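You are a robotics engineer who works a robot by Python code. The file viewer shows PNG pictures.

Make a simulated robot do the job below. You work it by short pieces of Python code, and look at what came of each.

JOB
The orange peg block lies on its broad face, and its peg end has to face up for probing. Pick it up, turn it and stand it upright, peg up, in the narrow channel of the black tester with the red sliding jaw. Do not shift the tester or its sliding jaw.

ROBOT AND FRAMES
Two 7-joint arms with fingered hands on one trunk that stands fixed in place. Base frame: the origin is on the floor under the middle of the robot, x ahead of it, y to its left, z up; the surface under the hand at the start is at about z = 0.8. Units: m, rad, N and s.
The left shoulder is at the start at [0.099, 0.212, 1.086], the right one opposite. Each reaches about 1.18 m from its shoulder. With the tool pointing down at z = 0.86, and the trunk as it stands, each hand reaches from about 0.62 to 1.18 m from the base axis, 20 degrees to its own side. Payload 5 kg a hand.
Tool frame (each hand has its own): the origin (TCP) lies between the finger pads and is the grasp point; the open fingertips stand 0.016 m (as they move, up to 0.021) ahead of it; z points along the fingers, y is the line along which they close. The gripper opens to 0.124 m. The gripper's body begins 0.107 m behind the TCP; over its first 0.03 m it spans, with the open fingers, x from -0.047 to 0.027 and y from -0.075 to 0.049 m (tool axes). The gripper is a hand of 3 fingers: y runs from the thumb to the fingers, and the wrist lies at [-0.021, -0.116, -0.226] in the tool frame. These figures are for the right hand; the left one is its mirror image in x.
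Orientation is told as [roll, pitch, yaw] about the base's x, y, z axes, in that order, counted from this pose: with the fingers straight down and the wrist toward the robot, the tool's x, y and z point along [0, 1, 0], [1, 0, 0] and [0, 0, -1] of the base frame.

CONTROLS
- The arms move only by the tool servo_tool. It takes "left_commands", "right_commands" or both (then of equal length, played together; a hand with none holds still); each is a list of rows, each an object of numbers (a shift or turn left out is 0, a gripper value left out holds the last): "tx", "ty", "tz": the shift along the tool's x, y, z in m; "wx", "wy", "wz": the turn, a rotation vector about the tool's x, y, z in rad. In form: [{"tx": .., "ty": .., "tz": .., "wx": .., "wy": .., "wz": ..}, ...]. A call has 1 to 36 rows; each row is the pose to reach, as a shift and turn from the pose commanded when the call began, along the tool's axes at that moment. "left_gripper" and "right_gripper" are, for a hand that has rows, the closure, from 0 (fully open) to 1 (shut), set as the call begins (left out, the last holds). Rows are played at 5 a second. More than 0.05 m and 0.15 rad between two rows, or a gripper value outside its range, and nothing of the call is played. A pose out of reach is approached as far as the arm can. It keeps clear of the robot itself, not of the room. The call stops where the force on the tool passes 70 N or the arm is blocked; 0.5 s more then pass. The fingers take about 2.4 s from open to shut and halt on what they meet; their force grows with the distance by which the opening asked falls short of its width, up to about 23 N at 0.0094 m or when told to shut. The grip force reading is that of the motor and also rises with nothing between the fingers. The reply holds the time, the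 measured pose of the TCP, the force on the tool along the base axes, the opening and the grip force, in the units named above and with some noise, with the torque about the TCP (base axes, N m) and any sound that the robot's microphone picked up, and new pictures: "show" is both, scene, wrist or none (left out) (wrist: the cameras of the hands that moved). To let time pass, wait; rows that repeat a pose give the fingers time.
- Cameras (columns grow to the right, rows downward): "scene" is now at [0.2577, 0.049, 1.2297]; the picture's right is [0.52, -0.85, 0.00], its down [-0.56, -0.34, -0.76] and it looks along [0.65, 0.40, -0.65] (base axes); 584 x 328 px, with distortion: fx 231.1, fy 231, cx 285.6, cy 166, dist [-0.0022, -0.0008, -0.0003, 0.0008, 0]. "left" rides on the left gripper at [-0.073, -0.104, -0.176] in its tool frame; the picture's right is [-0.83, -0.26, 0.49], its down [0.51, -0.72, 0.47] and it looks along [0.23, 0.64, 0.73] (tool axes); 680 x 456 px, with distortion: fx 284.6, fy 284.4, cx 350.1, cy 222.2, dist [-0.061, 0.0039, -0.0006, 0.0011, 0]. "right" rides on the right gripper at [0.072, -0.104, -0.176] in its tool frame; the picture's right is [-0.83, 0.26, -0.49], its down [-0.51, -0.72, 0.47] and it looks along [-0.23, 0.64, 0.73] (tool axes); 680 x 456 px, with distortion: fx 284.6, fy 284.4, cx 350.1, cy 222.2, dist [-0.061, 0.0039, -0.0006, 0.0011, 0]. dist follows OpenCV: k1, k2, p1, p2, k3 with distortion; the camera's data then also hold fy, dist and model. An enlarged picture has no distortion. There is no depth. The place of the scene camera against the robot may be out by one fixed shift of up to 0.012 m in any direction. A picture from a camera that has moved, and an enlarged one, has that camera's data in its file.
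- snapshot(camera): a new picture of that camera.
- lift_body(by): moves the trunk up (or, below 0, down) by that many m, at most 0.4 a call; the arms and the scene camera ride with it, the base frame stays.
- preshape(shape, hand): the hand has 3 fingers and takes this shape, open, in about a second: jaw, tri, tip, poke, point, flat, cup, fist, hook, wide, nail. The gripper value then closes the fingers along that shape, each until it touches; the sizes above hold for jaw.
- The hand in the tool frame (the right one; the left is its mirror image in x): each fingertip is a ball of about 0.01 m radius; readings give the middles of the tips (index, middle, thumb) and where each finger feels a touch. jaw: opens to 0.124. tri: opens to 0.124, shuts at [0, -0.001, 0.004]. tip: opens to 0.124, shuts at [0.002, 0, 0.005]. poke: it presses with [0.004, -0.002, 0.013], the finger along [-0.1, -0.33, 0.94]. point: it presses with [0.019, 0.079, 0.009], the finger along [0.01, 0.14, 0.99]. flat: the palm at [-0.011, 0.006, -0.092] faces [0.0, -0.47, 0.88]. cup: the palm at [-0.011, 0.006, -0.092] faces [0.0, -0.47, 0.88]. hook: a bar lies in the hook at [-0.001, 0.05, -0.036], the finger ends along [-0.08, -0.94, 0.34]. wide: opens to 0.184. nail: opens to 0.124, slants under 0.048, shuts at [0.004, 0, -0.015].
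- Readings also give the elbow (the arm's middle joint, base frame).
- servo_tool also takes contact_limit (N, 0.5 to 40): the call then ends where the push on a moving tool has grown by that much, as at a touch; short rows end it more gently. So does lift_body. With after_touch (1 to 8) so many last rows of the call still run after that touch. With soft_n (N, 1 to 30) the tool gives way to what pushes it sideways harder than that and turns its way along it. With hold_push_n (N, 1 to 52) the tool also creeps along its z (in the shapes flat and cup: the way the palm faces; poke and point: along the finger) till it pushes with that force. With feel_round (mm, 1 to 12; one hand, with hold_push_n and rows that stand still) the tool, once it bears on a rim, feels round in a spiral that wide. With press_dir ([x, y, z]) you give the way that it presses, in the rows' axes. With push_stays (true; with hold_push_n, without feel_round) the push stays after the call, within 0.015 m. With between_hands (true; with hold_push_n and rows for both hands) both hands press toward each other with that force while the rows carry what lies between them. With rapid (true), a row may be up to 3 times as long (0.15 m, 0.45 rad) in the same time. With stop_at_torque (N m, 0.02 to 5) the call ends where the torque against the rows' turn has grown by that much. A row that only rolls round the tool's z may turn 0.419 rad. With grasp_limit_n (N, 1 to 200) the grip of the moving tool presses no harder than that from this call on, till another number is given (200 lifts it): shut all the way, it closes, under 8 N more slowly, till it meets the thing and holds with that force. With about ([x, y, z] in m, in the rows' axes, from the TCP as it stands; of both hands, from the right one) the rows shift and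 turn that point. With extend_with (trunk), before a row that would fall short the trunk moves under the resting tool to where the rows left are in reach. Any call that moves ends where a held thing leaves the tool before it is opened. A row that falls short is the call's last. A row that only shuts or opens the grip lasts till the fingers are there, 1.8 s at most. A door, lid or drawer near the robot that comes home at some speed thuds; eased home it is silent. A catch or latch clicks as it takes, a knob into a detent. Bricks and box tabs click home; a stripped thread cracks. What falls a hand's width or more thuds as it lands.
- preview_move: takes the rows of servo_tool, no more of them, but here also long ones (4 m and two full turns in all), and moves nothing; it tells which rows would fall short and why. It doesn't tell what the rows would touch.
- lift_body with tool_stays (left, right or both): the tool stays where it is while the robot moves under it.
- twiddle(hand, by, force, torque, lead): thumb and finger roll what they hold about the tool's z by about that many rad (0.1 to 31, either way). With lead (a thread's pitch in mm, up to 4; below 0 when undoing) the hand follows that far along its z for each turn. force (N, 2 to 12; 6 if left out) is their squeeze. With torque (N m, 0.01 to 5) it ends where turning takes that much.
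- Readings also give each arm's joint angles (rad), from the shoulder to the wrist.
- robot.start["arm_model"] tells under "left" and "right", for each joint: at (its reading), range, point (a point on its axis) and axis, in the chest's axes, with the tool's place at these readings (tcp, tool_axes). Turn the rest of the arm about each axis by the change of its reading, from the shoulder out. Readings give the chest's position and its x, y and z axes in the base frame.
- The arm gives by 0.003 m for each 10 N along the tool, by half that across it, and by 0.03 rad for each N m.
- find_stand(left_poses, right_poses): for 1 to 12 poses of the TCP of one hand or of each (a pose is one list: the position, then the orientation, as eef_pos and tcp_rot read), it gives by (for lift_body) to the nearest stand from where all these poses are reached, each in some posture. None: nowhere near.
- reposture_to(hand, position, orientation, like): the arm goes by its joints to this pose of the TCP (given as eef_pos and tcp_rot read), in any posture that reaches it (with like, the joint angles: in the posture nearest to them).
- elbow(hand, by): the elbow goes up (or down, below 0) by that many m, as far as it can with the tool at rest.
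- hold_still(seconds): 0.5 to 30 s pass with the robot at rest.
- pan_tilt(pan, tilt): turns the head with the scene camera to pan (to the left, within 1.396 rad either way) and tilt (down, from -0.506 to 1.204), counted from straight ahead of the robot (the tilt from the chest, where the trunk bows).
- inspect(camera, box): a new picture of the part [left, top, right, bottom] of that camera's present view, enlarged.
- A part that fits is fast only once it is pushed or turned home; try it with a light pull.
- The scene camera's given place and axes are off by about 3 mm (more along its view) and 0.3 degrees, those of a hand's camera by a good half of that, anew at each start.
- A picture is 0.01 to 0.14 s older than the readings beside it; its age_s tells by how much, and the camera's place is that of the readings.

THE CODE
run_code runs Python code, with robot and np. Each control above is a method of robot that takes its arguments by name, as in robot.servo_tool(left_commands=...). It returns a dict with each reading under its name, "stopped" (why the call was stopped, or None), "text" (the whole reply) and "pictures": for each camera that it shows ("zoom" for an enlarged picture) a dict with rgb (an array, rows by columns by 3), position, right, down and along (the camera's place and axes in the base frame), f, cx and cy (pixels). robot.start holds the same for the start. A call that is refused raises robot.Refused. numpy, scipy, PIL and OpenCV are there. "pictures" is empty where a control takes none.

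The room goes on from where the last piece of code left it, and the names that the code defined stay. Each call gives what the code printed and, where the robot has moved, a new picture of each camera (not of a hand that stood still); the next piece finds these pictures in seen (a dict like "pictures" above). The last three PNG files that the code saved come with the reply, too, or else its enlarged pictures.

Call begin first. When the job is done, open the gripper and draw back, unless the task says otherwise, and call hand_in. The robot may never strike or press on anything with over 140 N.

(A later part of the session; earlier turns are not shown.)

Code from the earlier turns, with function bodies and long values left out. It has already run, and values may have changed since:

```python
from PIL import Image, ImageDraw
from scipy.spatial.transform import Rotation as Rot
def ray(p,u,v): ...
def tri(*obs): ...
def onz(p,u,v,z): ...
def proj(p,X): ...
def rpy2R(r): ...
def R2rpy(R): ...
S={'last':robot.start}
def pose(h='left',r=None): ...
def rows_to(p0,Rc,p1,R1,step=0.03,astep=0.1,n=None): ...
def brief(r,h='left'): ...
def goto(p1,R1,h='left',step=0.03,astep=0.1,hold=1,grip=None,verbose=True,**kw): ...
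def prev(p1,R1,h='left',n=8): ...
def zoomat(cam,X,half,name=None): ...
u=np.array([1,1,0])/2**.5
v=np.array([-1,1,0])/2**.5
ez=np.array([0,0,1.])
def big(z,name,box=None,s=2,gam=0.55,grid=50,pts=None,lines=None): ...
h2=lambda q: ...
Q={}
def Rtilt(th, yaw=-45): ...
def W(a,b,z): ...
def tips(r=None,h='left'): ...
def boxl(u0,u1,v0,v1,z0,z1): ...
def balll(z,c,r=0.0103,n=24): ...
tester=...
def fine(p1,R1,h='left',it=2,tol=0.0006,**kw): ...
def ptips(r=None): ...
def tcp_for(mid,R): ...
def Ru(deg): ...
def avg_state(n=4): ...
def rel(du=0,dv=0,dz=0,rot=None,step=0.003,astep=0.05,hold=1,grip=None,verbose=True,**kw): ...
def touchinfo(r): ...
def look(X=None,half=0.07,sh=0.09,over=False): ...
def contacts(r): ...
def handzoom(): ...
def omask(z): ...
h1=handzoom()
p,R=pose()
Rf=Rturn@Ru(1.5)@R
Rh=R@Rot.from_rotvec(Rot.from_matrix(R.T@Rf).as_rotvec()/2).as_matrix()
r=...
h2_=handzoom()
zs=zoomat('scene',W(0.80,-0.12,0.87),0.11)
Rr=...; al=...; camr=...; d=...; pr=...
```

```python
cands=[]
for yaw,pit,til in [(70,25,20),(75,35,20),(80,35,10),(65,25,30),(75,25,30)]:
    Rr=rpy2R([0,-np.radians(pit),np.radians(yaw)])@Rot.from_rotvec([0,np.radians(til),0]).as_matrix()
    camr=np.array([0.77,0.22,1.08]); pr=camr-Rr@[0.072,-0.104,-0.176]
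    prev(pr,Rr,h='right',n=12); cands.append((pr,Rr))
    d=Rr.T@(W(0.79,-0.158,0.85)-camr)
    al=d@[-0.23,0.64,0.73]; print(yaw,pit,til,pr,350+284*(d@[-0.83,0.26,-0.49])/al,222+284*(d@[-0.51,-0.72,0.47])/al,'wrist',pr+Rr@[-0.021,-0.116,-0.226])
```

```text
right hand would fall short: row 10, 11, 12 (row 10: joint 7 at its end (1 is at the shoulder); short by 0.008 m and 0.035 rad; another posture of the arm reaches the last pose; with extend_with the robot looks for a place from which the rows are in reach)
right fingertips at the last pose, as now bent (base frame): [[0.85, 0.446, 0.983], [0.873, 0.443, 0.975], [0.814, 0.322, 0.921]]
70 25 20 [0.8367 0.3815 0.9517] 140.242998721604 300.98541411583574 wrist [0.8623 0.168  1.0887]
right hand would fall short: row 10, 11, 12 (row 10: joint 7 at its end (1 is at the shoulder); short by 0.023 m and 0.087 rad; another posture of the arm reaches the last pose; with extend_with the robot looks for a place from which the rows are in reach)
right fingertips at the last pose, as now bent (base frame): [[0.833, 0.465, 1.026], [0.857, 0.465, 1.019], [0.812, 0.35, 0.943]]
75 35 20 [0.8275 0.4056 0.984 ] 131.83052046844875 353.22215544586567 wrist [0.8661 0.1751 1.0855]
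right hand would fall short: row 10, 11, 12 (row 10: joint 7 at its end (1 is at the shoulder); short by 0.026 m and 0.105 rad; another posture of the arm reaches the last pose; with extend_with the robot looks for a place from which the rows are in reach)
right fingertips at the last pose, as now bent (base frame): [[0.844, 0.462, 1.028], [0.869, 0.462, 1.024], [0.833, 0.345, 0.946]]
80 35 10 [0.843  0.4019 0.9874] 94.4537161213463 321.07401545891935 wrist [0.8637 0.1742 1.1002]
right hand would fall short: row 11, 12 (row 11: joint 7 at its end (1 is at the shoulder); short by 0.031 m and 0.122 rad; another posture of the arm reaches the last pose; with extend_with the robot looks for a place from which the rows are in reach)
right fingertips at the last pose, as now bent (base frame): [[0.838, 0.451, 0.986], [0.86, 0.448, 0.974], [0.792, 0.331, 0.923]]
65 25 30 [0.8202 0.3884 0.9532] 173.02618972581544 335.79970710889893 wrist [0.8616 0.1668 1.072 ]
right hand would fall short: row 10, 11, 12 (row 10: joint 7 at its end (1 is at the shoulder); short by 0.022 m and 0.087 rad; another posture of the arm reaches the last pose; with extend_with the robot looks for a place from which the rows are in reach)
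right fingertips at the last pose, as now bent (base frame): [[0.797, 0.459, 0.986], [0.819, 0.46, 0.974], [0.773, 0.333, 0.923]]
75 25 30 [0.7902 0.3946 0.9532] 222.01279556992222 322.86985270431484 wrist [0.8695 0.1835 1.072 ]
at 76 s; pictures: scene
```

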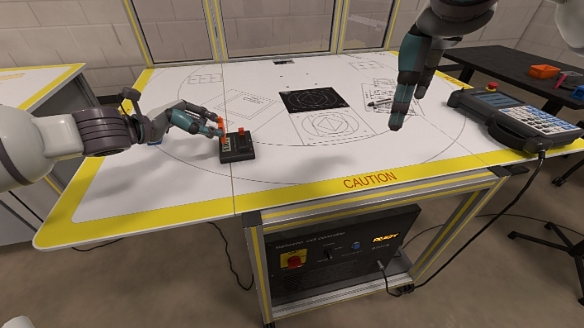

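```python
Rr=rpy2R([0,-np.radians(18),np.radians(58)])@Rot.from_rotvec([0,np.radians(20),0]).as_matrix()
camr=np.array([0.735,0.22,1.09]); pr=camr-Rr@[0.072,-0.104,-0.176]; print(pr)
rp=prev(pr,Rr,h='right',n=12)
if 'every row' in rp['text']:
    r=goto(pr,Rr,h='right',step=0.02,astep=0.06,hold=2); brief(r); touchinfo(r)
    robot.hold_still(seconds=0.5)
    zr=zoomat('right',W(0.79,-0.13,0.865),0.10); big(zr,'a.png',gam=0.7,lines=tester)
```

```text
[0.8249 0.3497 0.9414]
right hand would fall short: row 12 (row 12: joint 7 at its end (1 is at the shoulder); short by 0.015 m and 0.052 rad; another posture of the arm reaches the last pose; with extend_with the robot looks for a place from which the rows are in reach)
right fingertips at the last pose, as now bent (base frame): [[0.853, 0.413, 0.964], [0.874, 0.404, 0.956], [0.789, 0.293, 0.919]]
at 76 s; pictures: scene
```

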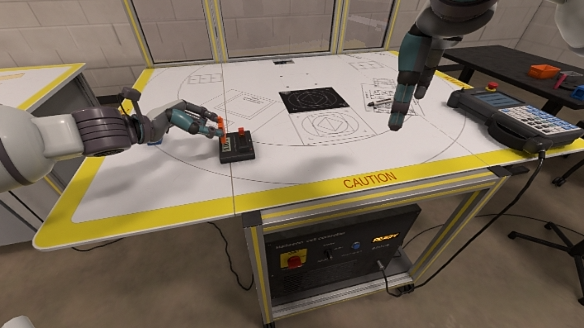

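```python
Rr=rpy2R([0,-np.radians(18),np.radians(55)])@Rot.from_rotvec([0,np.radians(13),0]).as_matrix()
camr=np.array([0.715,0.23,1.09]); pr=camr-Rr@[0.072,-0.104,-0.176]; print(pr)
d=Rr.T@(W(0.79,-0.158,0.85)-camr); al=d@[-0.23,0.64,0.73]; print(350+284*(d@[-0.83,0.26,-0.49])/al,222+284*(d@[-0.51,-0.72,0.47])/al)
rp=prev(pr,Rr,h='right',n=12)
if 'every row' in rp['text']:
    r=goto(pr,Rr,h='right',step=0.02,astep=0.06,hold=2); brief(r); touchinfo(r)
    S['last']=robot.hold_still(seconds=0.5)
    zr=zoomat('right',W(0.79,-0.13,0.865),0.10); big(zr,'a.png',gam=0.7,lines=tester)
```

```text
[0.83   0.341  0.9436]
107.43353281522693 272.8222410738874
every row is in reach
right fingertips at the last pose, as now bent (base frame): [[0.861, 0.403, 0.965], [0.883, 0.391, 0.959], [0.791, 0.286, 0.921]]
t 80.5 stop None pos [0.8309, 0.3403, 0.9442] rot [0.226, -0.312, 0.958] F [-0.3, 0.6, 0.6] T [0.0, 0.01, 0.0] w 0.1238 g 0.0
t 80.5 stop None pos [0.6252, 0.4873, 0.8938] rot [-1.081, 0.001, 0.811] F [-0.7, -0.6, 0.3] T [-0.01, 0.02, -0.01] w 0.0464 g 8.9
   left_mean force: [-0.34, 0.13, 0.01]
   left_fingertips: [[0.0003, 0.0324, 0.0046], [0.012, -0.0021, -0.0707], [-0.0005, -0.0343, 0.0027]]
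   left_touch: [[0.0009, 0.0257, 0.0054], -, [0.0002, -0.0255, 0.0039]]
at 81 s; pictures: scene, right, a.png
```

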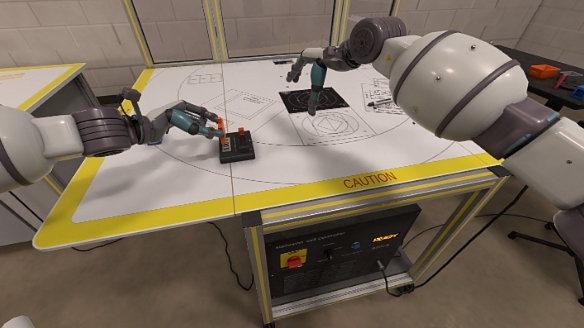

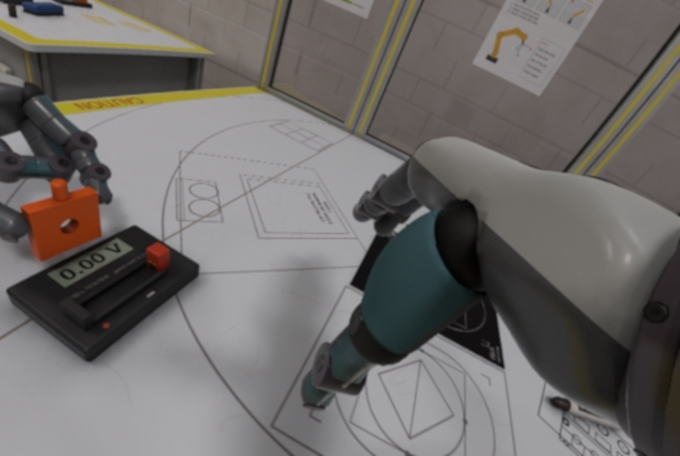

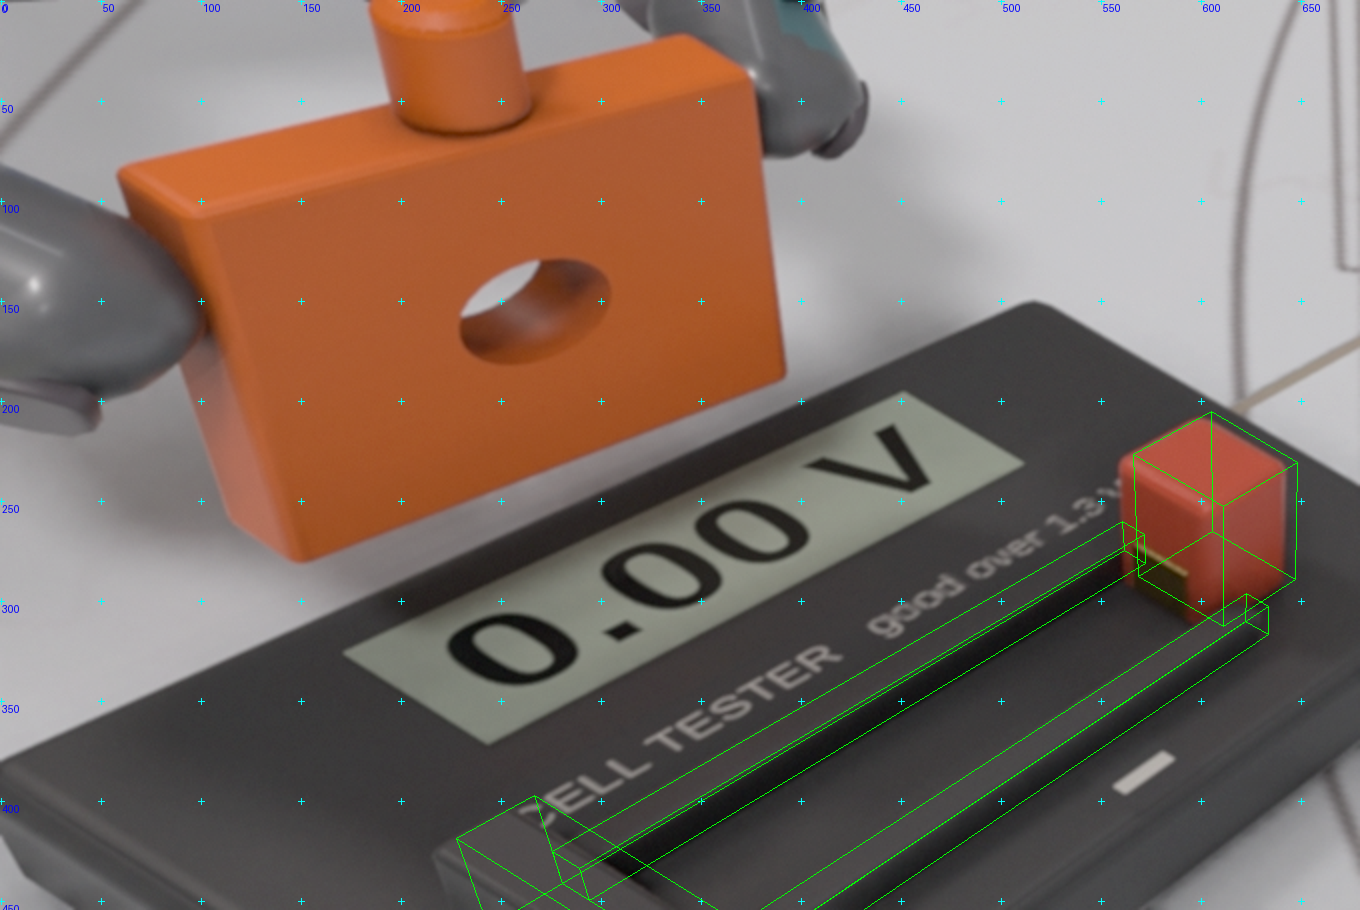

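```python
r=rel(du=0.003,dv=-0.055,dz=0.0,step=0.005,hold=3); touchinfo(r)
S['last']=robot.hold_still(seconds=0.5)
def views():
    zr=zoomat('right',W(0.79,-0.15,0.86),0.11); zs=zoomat('scene',W(0.79,-0.15,0.872),0.10); zl=zoomat('left',W(0.785,-0.15,0.86),0.10)
    big(zr,'a.png',gam=0.65); big(zs,'b.png',gam=0.65); big(zl,'c.png',gam=0.65)
    return zr,zs,zl
zr,zs,zl=views()
```

```text
t 84.1 stop None pos [0.6659, 0.4498, 0.8928] rot [-1.082, 0.001, 0.808] F [0.8, 0.9, -0.8] T [0.0, 0.01, 0.0] w 0.0464 g 9.4
index uvz [ 0.8214 -0.156   0.8903] thumb uvz [ 0.7547 -0.1562  0.892 ]
   left_mean force: [0.3, -0.04, -0.06]
   left_fingertips: [[0.0003, 0.0324, 0.0046], [0.012, -0.0021, -0.0707], [-0.0005, -0.0343, 0.0027]]
   left_touch: [[0.0006, 0.0264, 0.0051], -, [0.0006, -0.0259, 0.0038]]
at 85 s; pictures: scene, left, a.png, b.png, c.png
```

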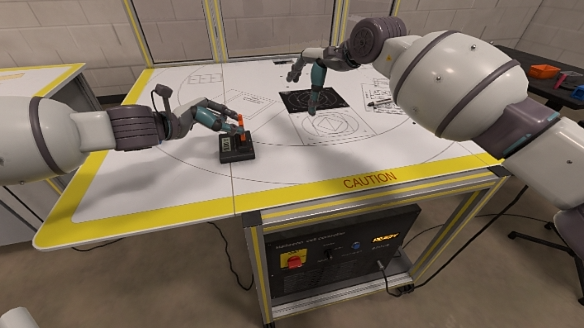

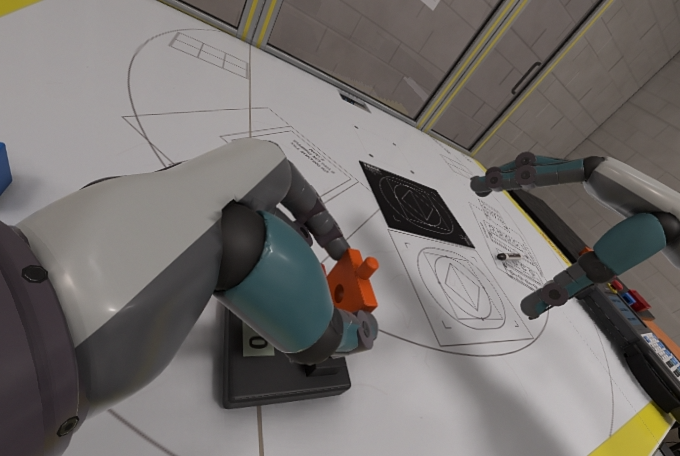

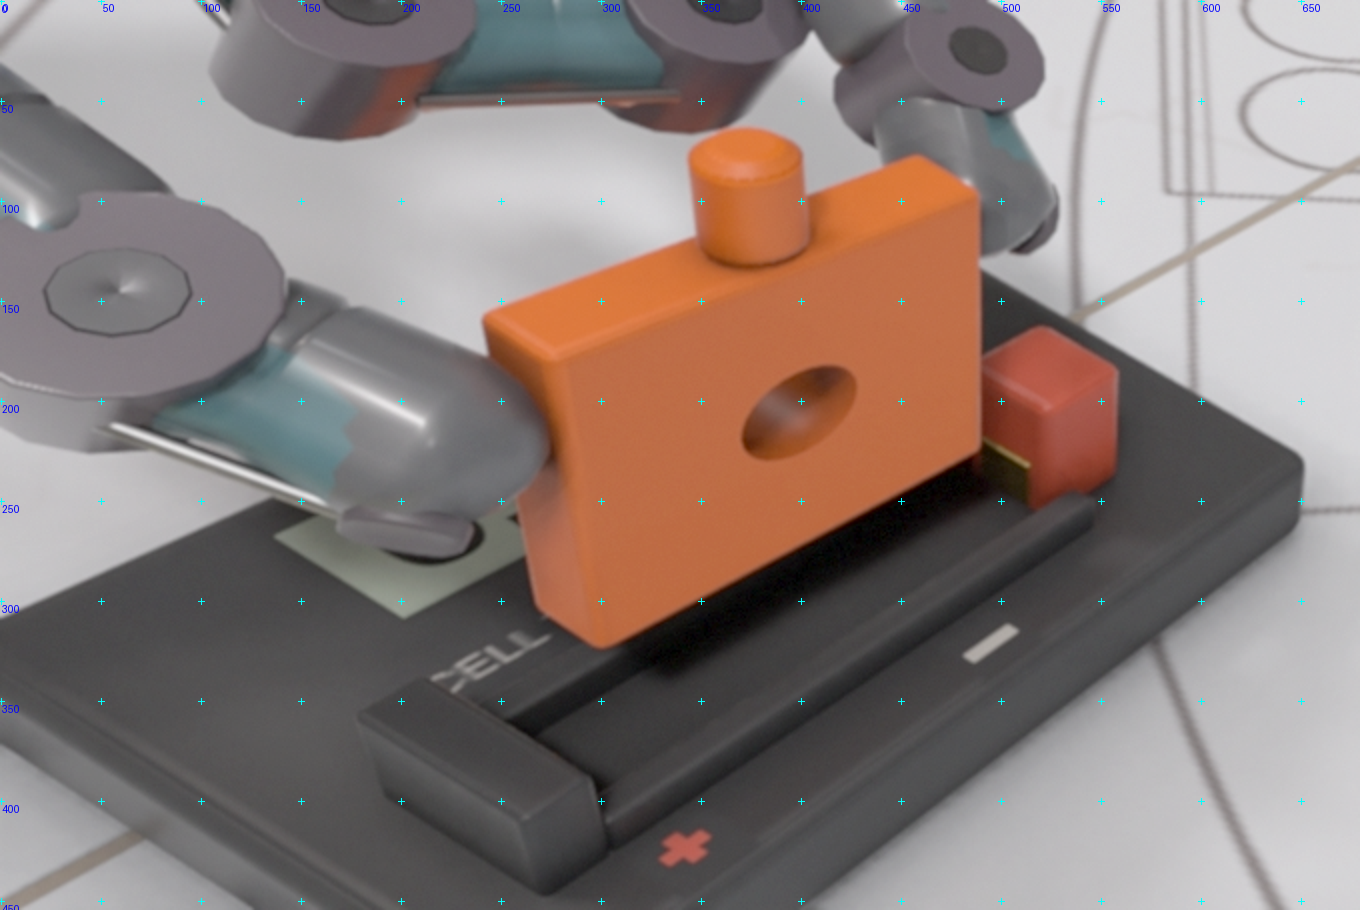

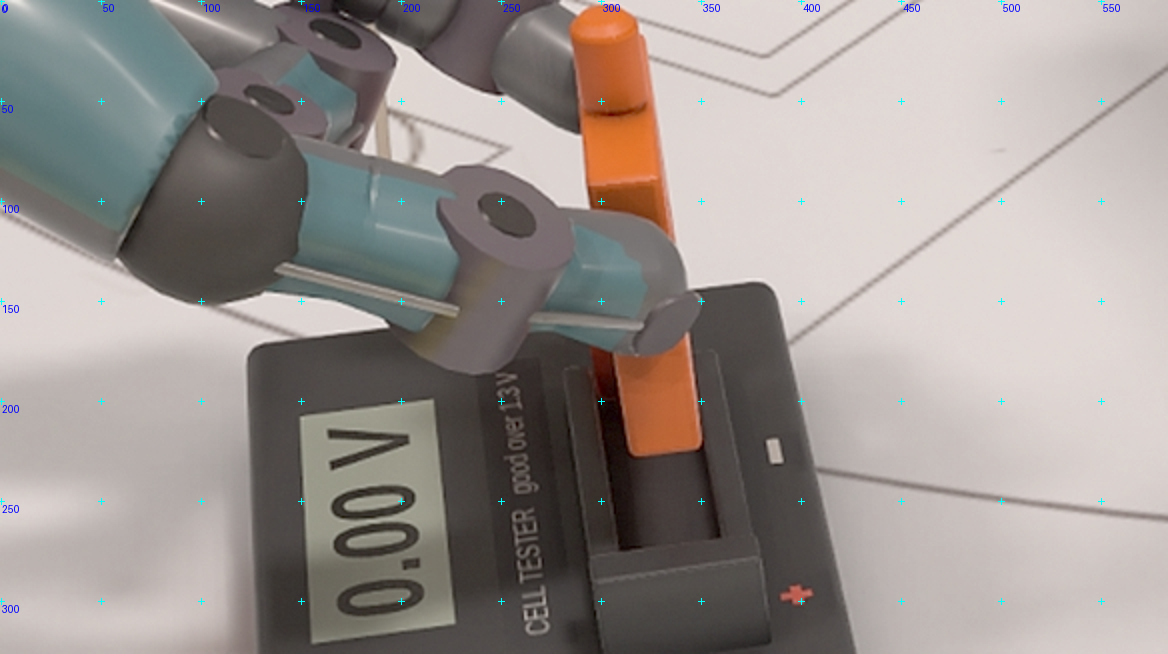

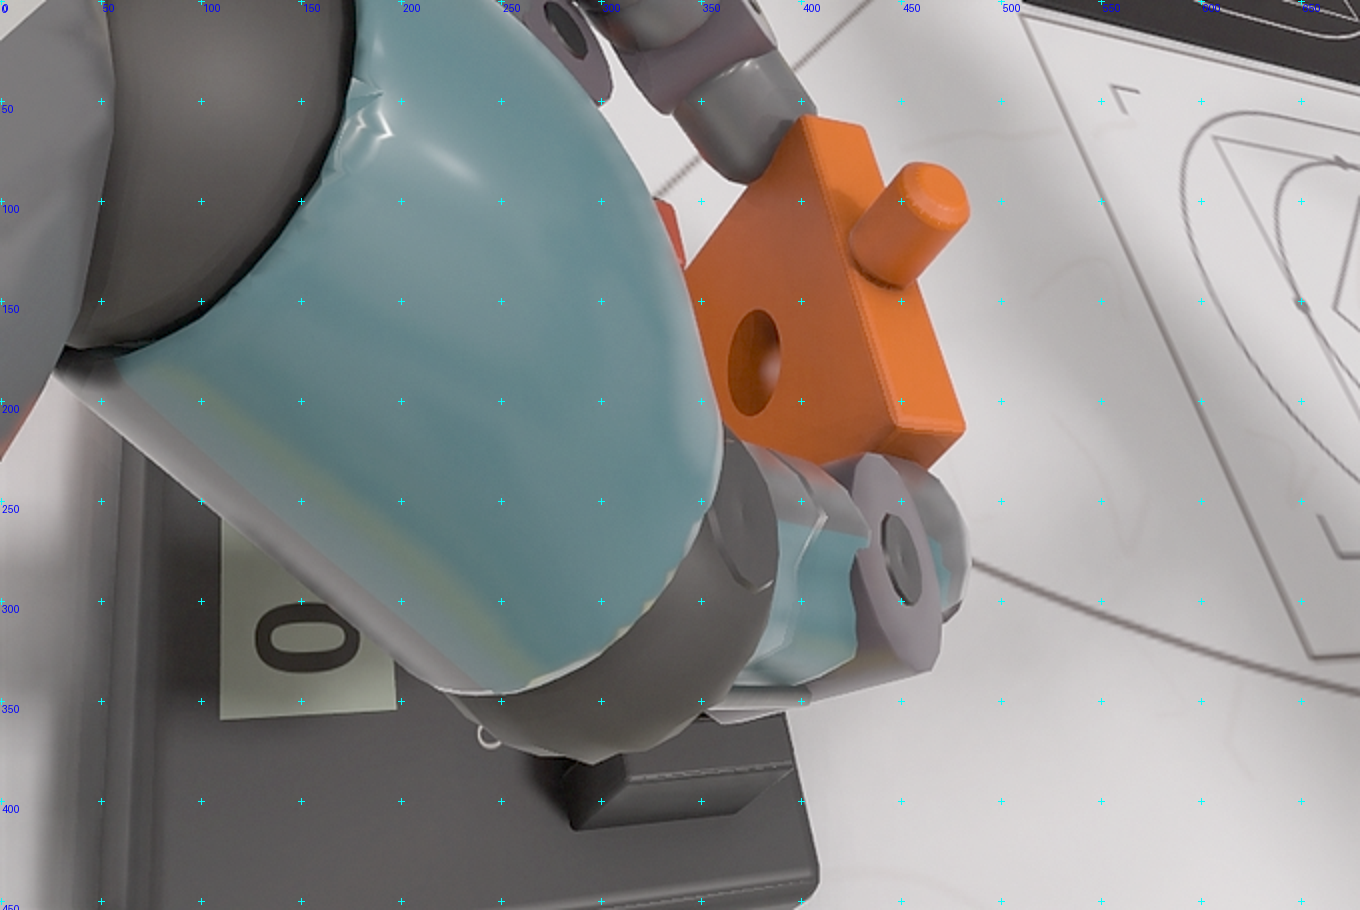

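```python
from scipy.optimize import least_squares
# block local coords: a along u, b along v, c up; corner code (near/far, left/right, top/bottom)
def fitblock(obs,ref,x0=(0.788,-0.157,0.877)):
    cams=list(obs)
    def corner(k,L,Wd,H): return np.array([{'n':-1,'f':1}[k[0]]*L/2,{'r':-1,'l':1}[k[1]]*Wd/2,{'b':-1,'t':1}[k[2]]*H/2])
    B=np.stack([u,v,ez],1)
    def res(x):
        out=[]
        Rb=Rot.from_rotvec(x[3:6]).as_matrix()
        for i,c in enumerate(cams):
            z,pts=obs[c]; z=dict(z); off=x[9+3*i:12+3*i]; z['position']=z['position']+off
            for k,q in pts.items(): out+=list(proj(z,B@(x[:3]+Rb@corner(k,*x[6:9])))[0]-h2(q))
            for k,q in ref[c].items(): out+=list(proj(z,Q[k])[0]-h2(q))
            out+=list(off/(0.01 if c=='s' else 0.002))
        out+=list((x[6:9]-[0.0508,0.012,0.0508])/0.0005)
        return np.array(out)
    s=least_squares(res,np.r_[x0,0,0,0,0.0508,0.012,0.0508,np.zeros(3*len(cams))],x_scale=0.001)
    x=s.x; print('centre uvz',x[:3],'rot deg about u,v,z',np.degrees(x[3:6]),'dims',x[6:9],'offs',x[9:],'rms',np.sqrt(np.mean(s.fun**2)))
    return x
obs={'r':(zr,{'nlt':(481,317),'nrt':(556,360),'flt':(917,152),'frt':(980,194),'nrb':(600,651),'nlb':(537,607),'frb':(981,452)}),
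's':(zs,{'nlt':(588,184),'nrt':(662,177),'nlb':(629,458),'nrb':(704,450),'frt':(645,35)}),
'l':(zl,{'flt':(803,113),'frt':(864,124),'nlt':(897,427),'nrt':(966,430)})}
ref={'r':{'plus':(685,848),'minus':(991,643),'lcd_nr':(404,618),'lcd_nl':(274,537),'end_out_L':(356,714),'red_FL':(1044,323),'red_FR':(1120,370),'red_NR':(1046,408)},
's':{'plus':(796,595),'minus':(774,451),'lcd_nr':(455,624),'lcd_nl':(311,643),'end_out_L':(594,583),'end_out_R':(761,563),'Lrail_far_out':(563,368),'Rrail_far_out':(718,350)},
'l':{'lcd_nr':(396,710),'lcd_nl':(220,719),'end_out_L':(628,780),'end_out_R':(794,765)}}
x=fitblock(obs,ref)
```

```text
centre uvz [ 0.79   -0.1602  0.8781] rot deg about u,v,z [-0.2394  2.2536 -2.0133] dims [0.0512 0.0114 0.0511] offs [ 0.0014  0.0017 -0.0006 -0.0039 -0.005  -0.0059  0.0032 -0.0005  0.0008] rms 0.9457152748408313
at 85 s; pictures: none, as the robot has not moved
```

```python
def corr(x,target,frac=1.0,**kw):
    B=np.stack([u,v,ez],1); p,R=pose()
    rv=-B@x[3:6]*frac; c=B@x[:3]
    p1=B@np.array(target)+Rot.from_rotvec(rv).apply(p-c); d=B.T@(p1-p); print('shift',d)
    return rel(*d,rot=rv,**kw)
r=corr(x,[0.7875,-0.1582,0.874],step=0.002,astep=0.01,hold=2); touchinfo(r)
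r=rel(dz=-0.014,step=0.002,hold=2,contact_limit=2.0); touchinfo(r)
S['last']=robot.hold_still(seconds=0.5)
zr,zs,zl=views()
```

```text
shift [-0.0034  0.0018 -0.0042]
t 86.3 stop None pos [0.662, 0.4496, 0.8877] rot [-1.078, -0.032, 0.844] F [-0.3, -0.8, -0.4] T [-0.01, 0.03, 0.0] w 0.0464 g 8.7
index uvz [ 0.8187 -0.1522  0.8863] thumb uvz [ 0.752  -0.1548  0.8858]
   left_mean force: [0.26, -0.48, 0.08]
   left_fingertips: [[0.0003, 0.0324, 0.0046], [0.012, -0.0021, -0.0707], [-0.0005, -0.0343, 0.0027]]
   left_touch: [[0.0008, 0.0263, 0.0054], -, [-0.0003, -0.0263, 0.0042]]
t 88.5 stop None pos [0.6624, 0.448, 0.8743] rot [-1.078, -0.033, 0.844] F [-0.3, -0.5, -0.2] T [-0.02, -0.02, 0.01] w 0.0464 g 9.5
index uvz [ 0.8178 -0.1536  0.8729] thumb uvz [ 0.7511 -0.1562  0.8723]
   left_mean force: [-0.37, -0.17, 0.16]
   left_fingertips: [[0.0003, 0.0324, 0.0046], [0.012, -0.0021, -0.0707], [-0.0005, -0.0343, 0.0027]]
   left_touch: [[0.0, 0.0264, 0.0044], -, [-0.0001, -0.0263, 0.0045]]
at 89 s; pictures: scene, left, a.png, b.png, c.png
```

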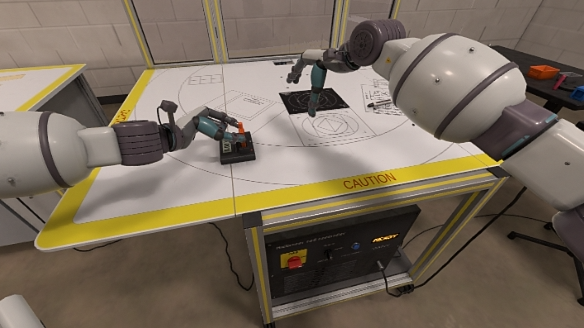

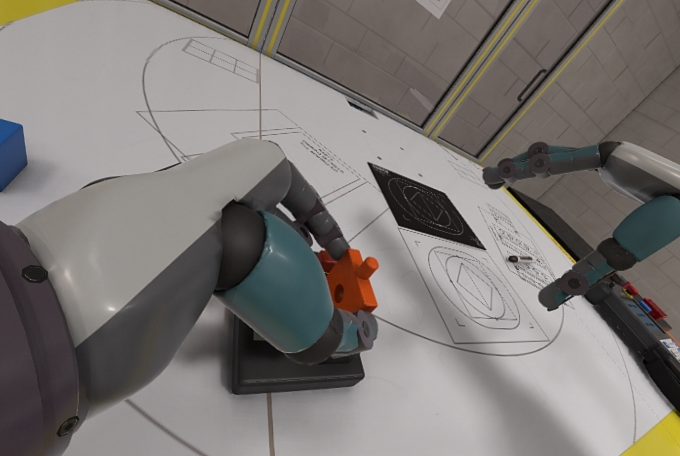

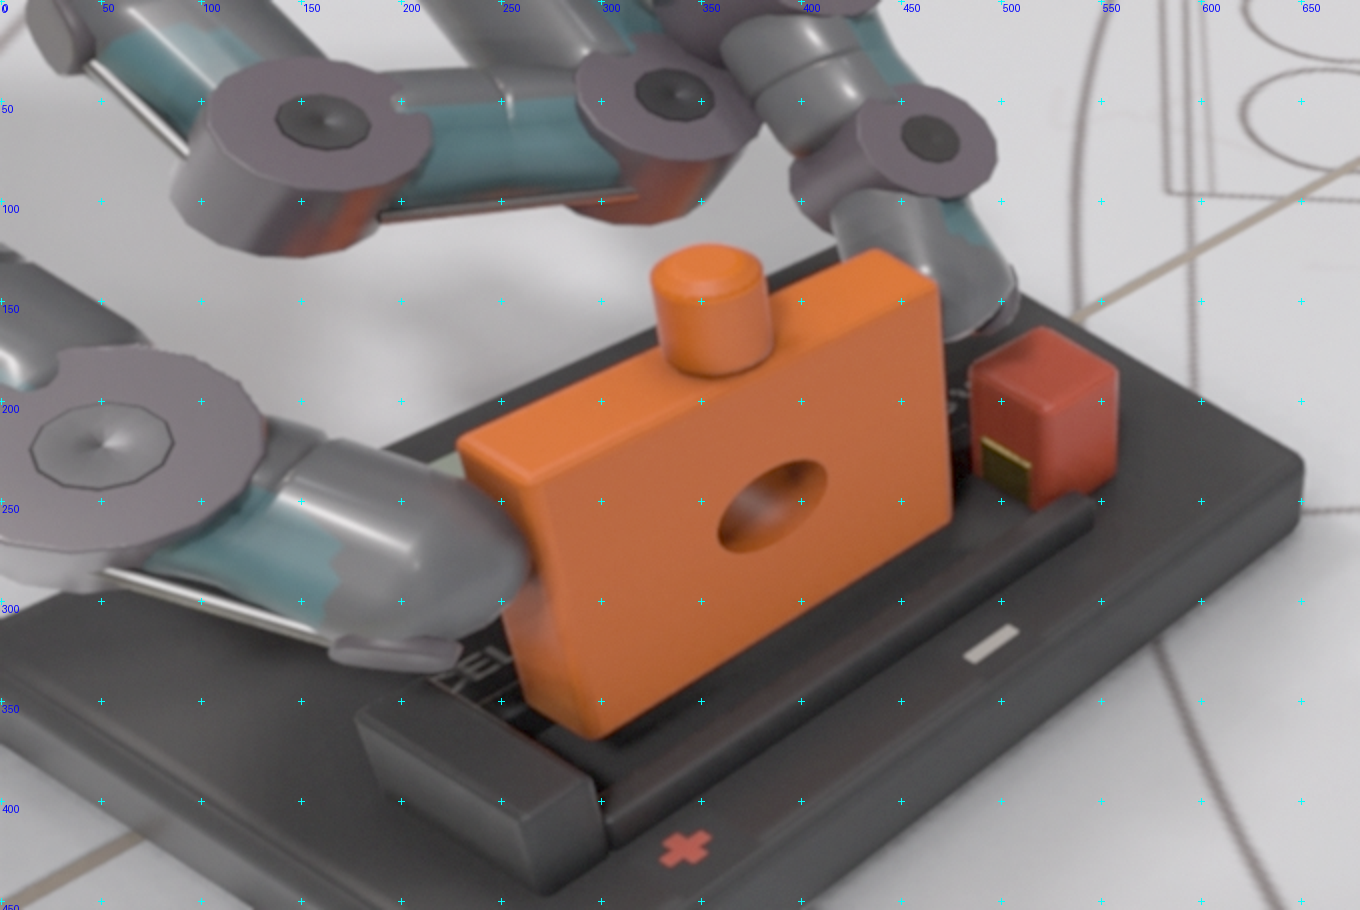

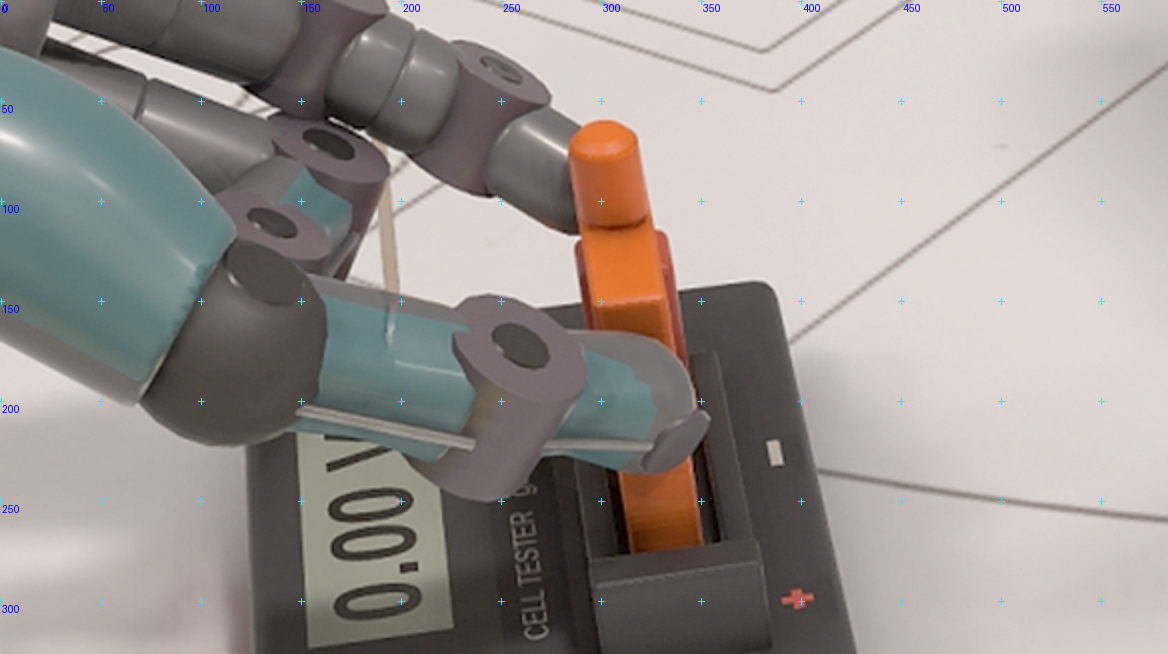

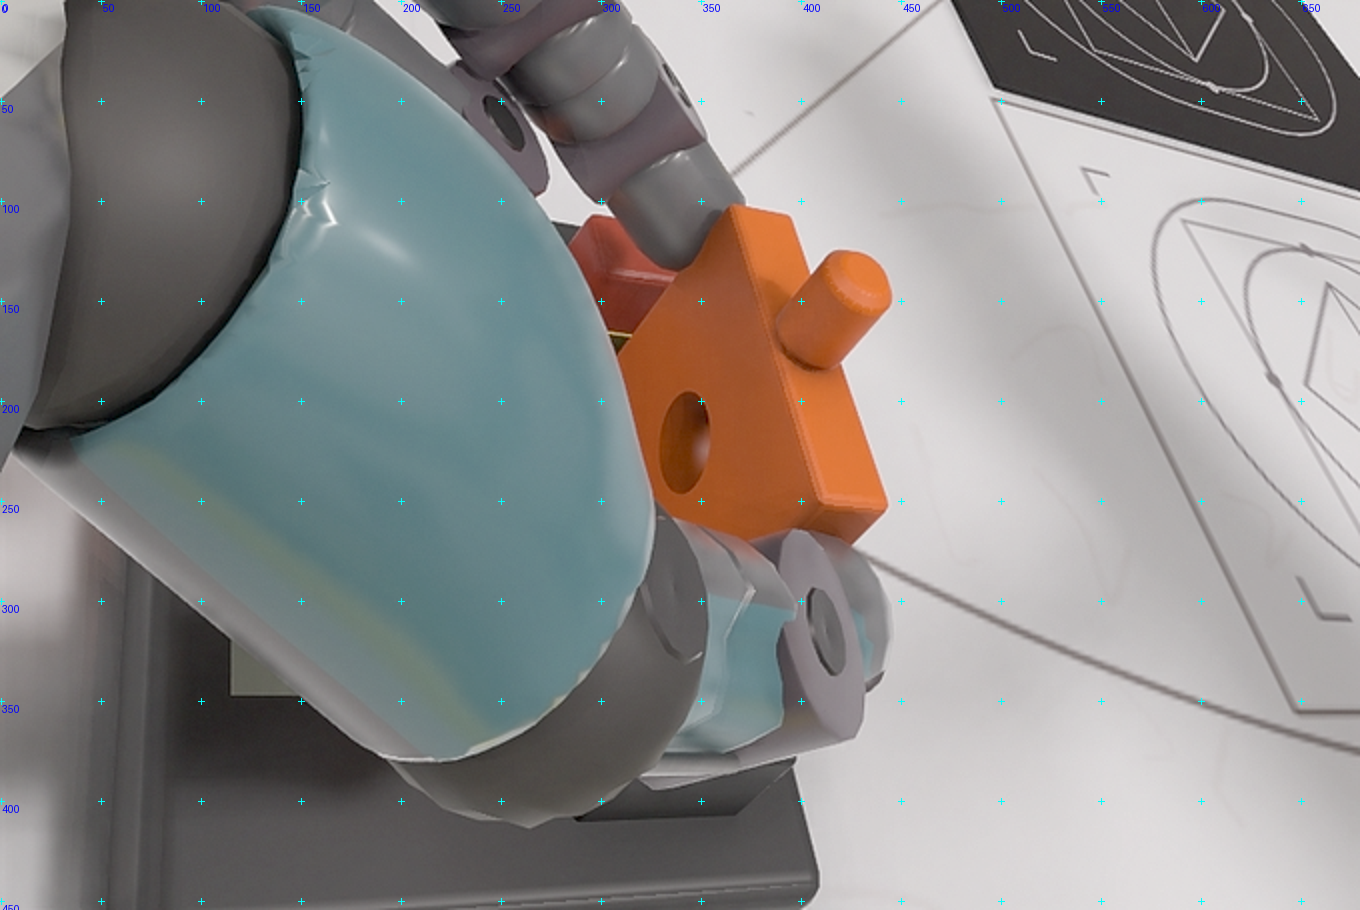

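```python
obs={'r':(zr,{'nlt':(455,440),'nrt':(532,484),'flt':(876,246),'frt':(939,287),'nrb':(592,742),'nlb':(527,700),'frb':(952,521)}),
's':(zs,{'nlt':(594,304),'nrt':(667,297)}),
'l':(zl,{'flt':(732,203),'frt':(791,214),'nlt':(820,504),'nrt':(889,507)})}
ref={'r':{'plus':(685,848),'minus':(991,643),'end_out_L':(355,714),'red_FL':(1044,324),'red_FR':(1120,370),'red_NR':(1046,408),'red_NL':(969,366)},
's':{'plus':(797,599),'minus':(775,453),'lcd_nr':(453,628),'lcd_nl':(308,647),'end_out_L':(594,587),'end_out_R':(762,567),'Rrail_far_out':(718,352)},
'l':{'lcd_nl':(231,695),'red_FL':(593,213)}}
x=fitblock(obs,ref,(0.787,-0.158,0.86))
```

```text
centre uvz [ 0.7871 -0.1572  0.8597] rot deg about u,v,z [-0.0211  0.3728 -0.2069] dims [0.0511 0.0114 0.051 ] offs [ 0.0016  0.002  -0.001  -0.0037 -0.0049 -0.0061  0.0018 -0.0002  0.0007] rms 0.8206421602790458
at 89 s; pictures: none, as the robot has not moved
```

```python
r=rel(dv=-0.0005,dz=-0.007,step=0.001,hold=1,contact_limit=1.8); touchinfo(r)
if not r['stopped']:
    r=rel(dz=-0.006,step=0.0005,hold=2,contact_limit=1.8); touchinfo(r)
r=robot.hold_still(seconds=1.0); S['last']=r; brief(r); touchinfo(r)
zr,zs,zl=views()
```

```text
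t 91.0 stop None pos [0.6617, 0.4484, 0.8675] rot [-1.079, -0.034, 0.844] F [-0.9, 0.0, -0.5] T [-0.02, 0.01, 0.01] w 0.0464 g 8.6
index uvz [ 0.8176 -0.1528  0.8662] thumb uvz [ 0.7509 -0.1554  0.8655]
   left_fingertips: [[0.0003, 0.0324, 0.0046], [0.012, -0.0021, -0.0707], [-0.0005, -0.0343, 0.0027]]
   left_touch: [[-0.0003, 0.0263, 0.0051], -, [-0.0012, -0.0256, 0.0032]]
t 93.9 stop stopped in row 12 (left hand): the force on the tool changed by as much as was asked; the commanded pose now lies on the row's line, as far along as the tool got pos [0.6623, 0.4492, 0.8639] rot [-1.078, -0.034, 0.844] F [-0.3, 1.2, 0.1] T [0.03, -0.03, -0.02] w 0.0464 g 9.2
index uvz [ 0.8186 -0.1527  0.8626] thumb uvz [ 0.7519 -0.1553  0.8619]
   left_fingertips: [[0.0003, 0.0324, 0.0046], [0.012, -0.0021, -0.0707], [-0.0005, -0.0343, 0.0027]]
   left_touch: [[0.0006, 0.0261, 0.0042], -, [-0.0005, -0.0261, 0.0043]]
   stopped in row 12 (left hand): the force on the tool changed by as much as was asked; the commanded pose now lies on the row's line, as far along as the tool got
t 94.9 stop None pos [0.6623, 0.4492, 0.864] rot [-1.078, -0.034, 0.844] F [-0.1, -0.2, 1.2] T [-0.02, -0.02, 0.0] w 0.0464 g 8.9
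   left_mean force: [-0.43, 0.4, 0.39]
   left_fingertips: [[0.0003, 0.0324, 0.0046], [0.012, -0.0021, -0.0707], [-0.0005, -0.0343, 0.0027]]
   left_touch: [[0.0003, 0.0266, 0.0046], -, [-0.001, -0.0261, 0.0044]]
at 95 s; pictures: scene, left, a.png, b.png, c.png
```

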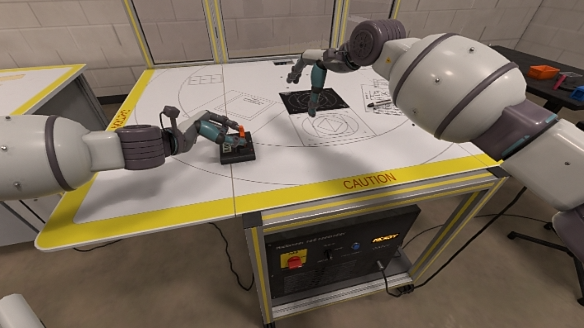

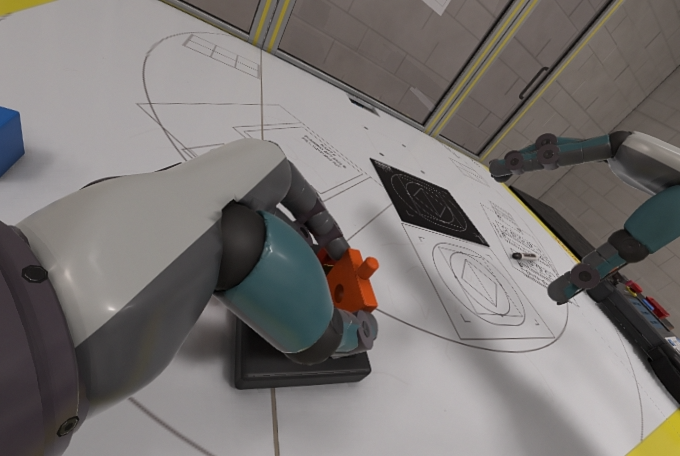

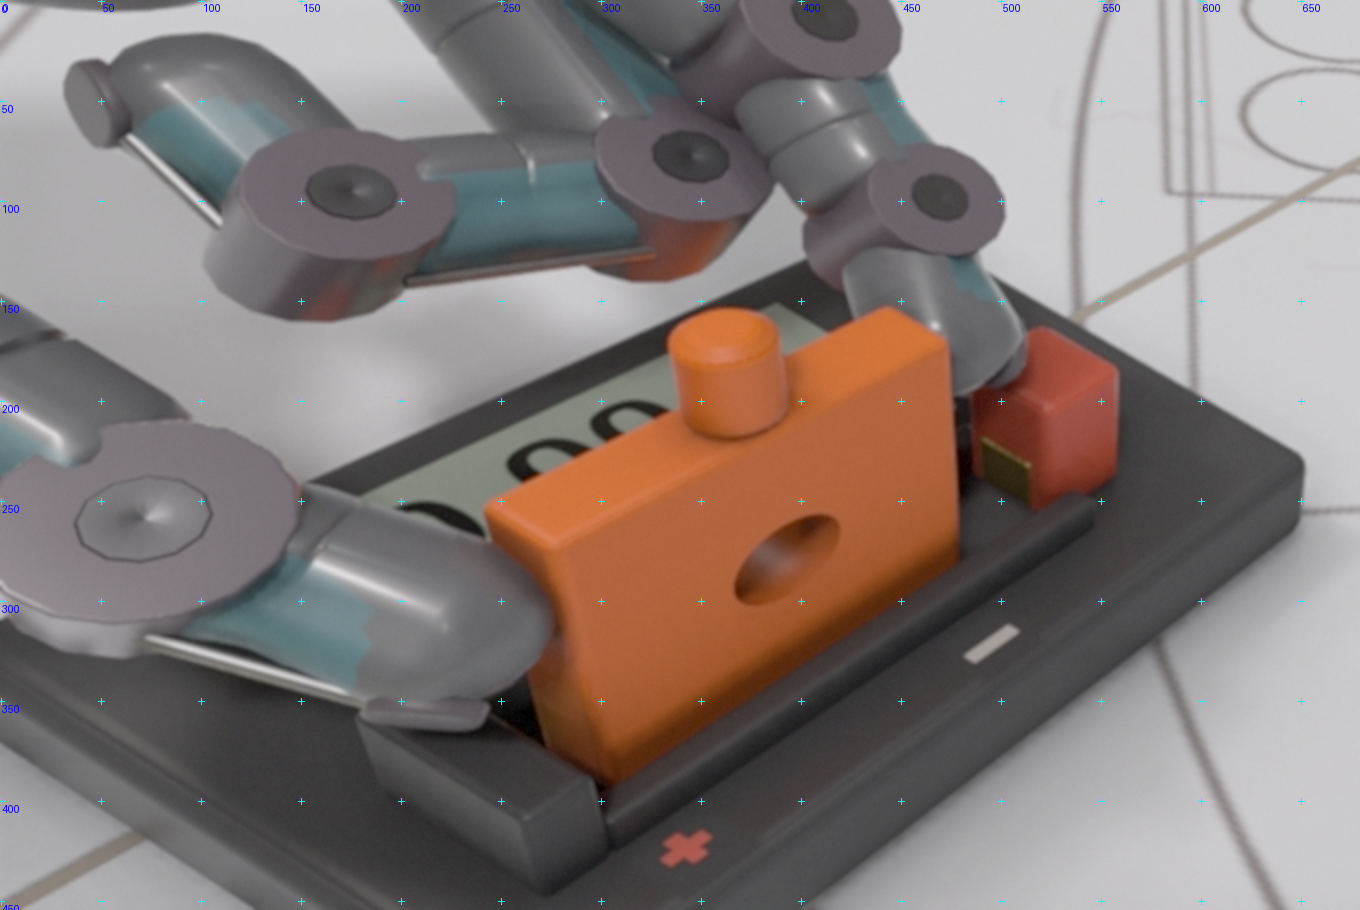

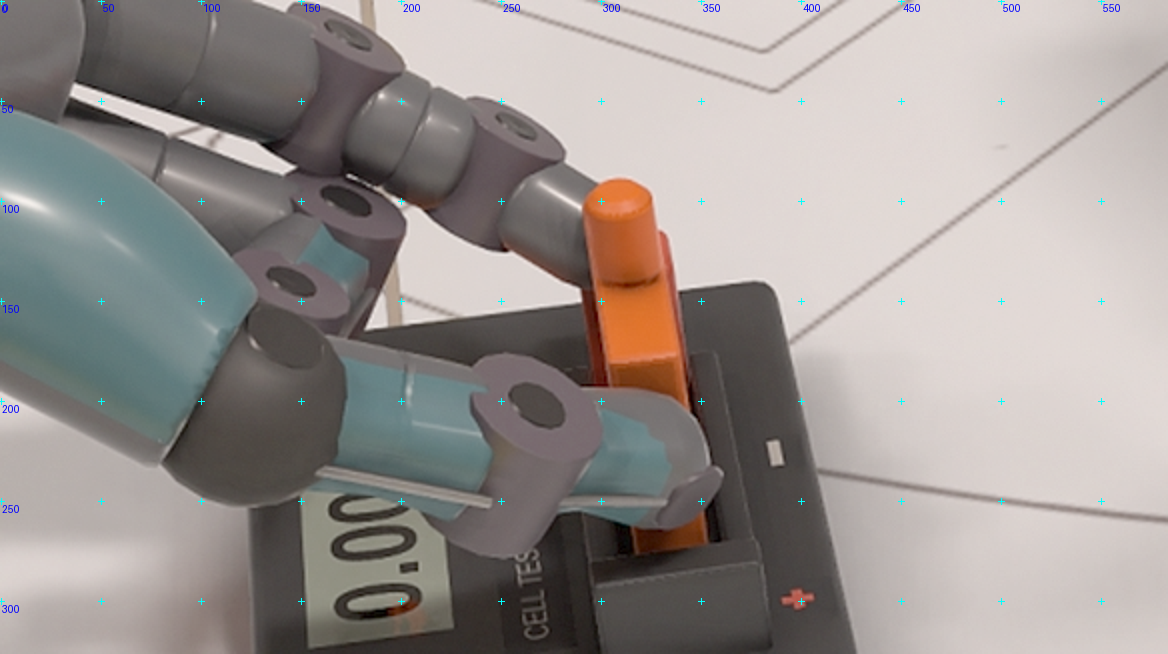

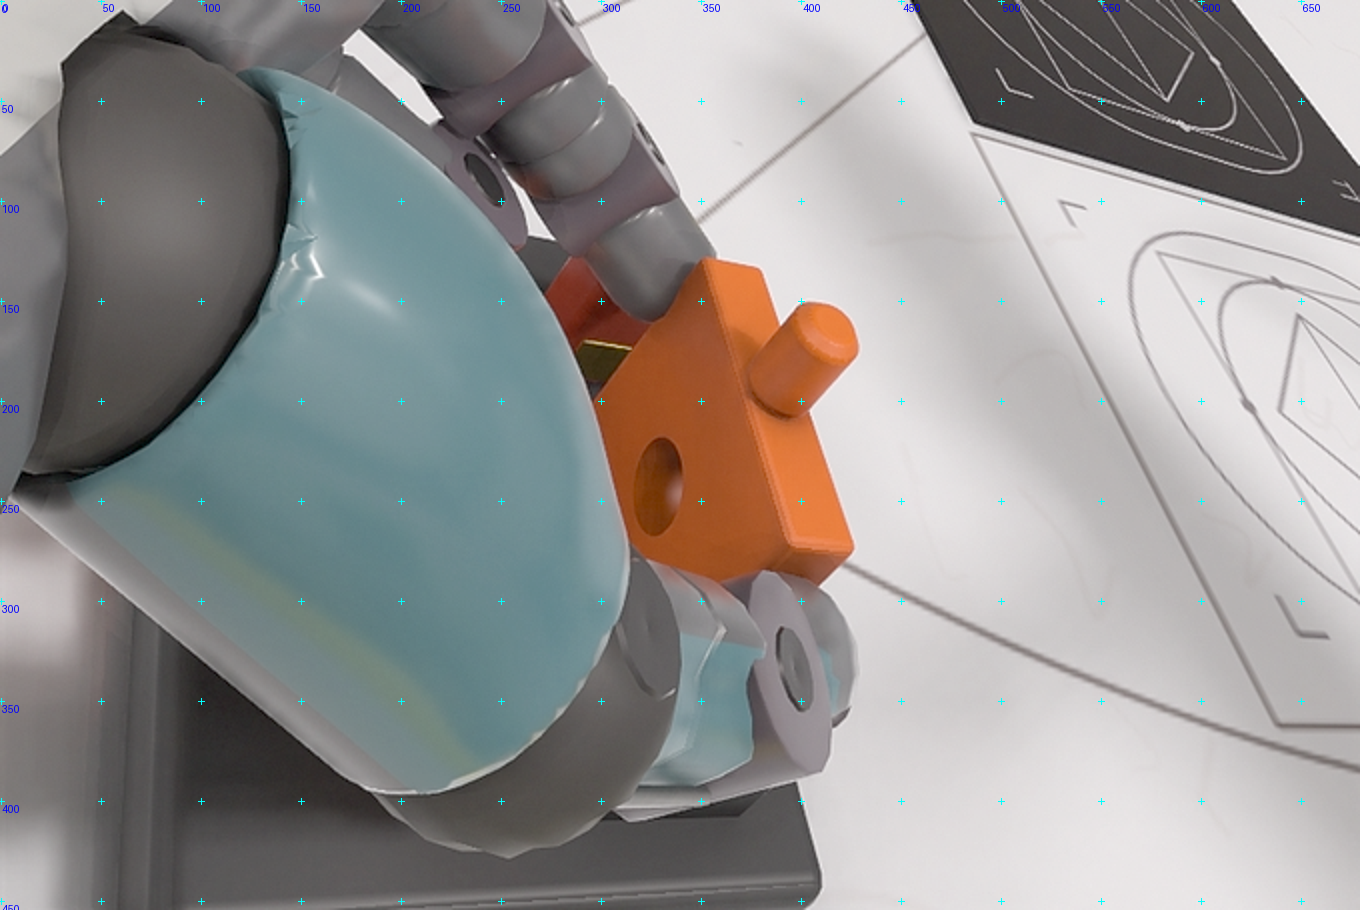

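```python
r=rel(hold=3,grasp_limit_n=3); touchinfo(r)
r=rel(grip=0.54,hold=5); touchinfo(r)
zr,zs,zl=views()
```

```text
t 96.2 stop None pos [0.6623, 0.4492, 0.8638] rot [-1.078, -0.032, 0.844] F [0.2, 1.0, 0.1] T [0.01, 0.02, 0.01] w 0.0499 g 2.6
index uvz [ 0.8205 -0.1528  0.8633] thumb uvz [ 0.7509 -0.1558  0.8618]
   left_mean force: [-0.25, 0.39, 0.33]
   left_fingertips: [[-0.0005, 0.0343, 0.0044], [0.0118, -0.0037, -0.067], [-0.0007, -0.0353, 0.0031]]
   left_touch: [[-0.0008, 0.0255, 0.004], -, [0.0003, -0.0257, 0.0041]]
t 98.3 stop None pos [0.6624, 0.4492, 0.8638] rot [-1.078, -0.032, 0.844] F [-0.8, 0.2, -0.4] T [-0.02, 0.01, -0.04] w 0.0563 g 0.0
index uvz [ 0.8226 -0.1536  0.8632] thumb uvz [ 0.7472 -0.1555  0.861 ]
   left_mean force: [-0.02, -0.24, 0.03]
   left_fingertips: [[-0.0008, 0.0363, 0.0052], [0.0133, -0.004, -0.0568], [0.0002, -0.0391, 0.0029]]
at 98 s; pictures: scene, left, a.png, b.png, c.png
```

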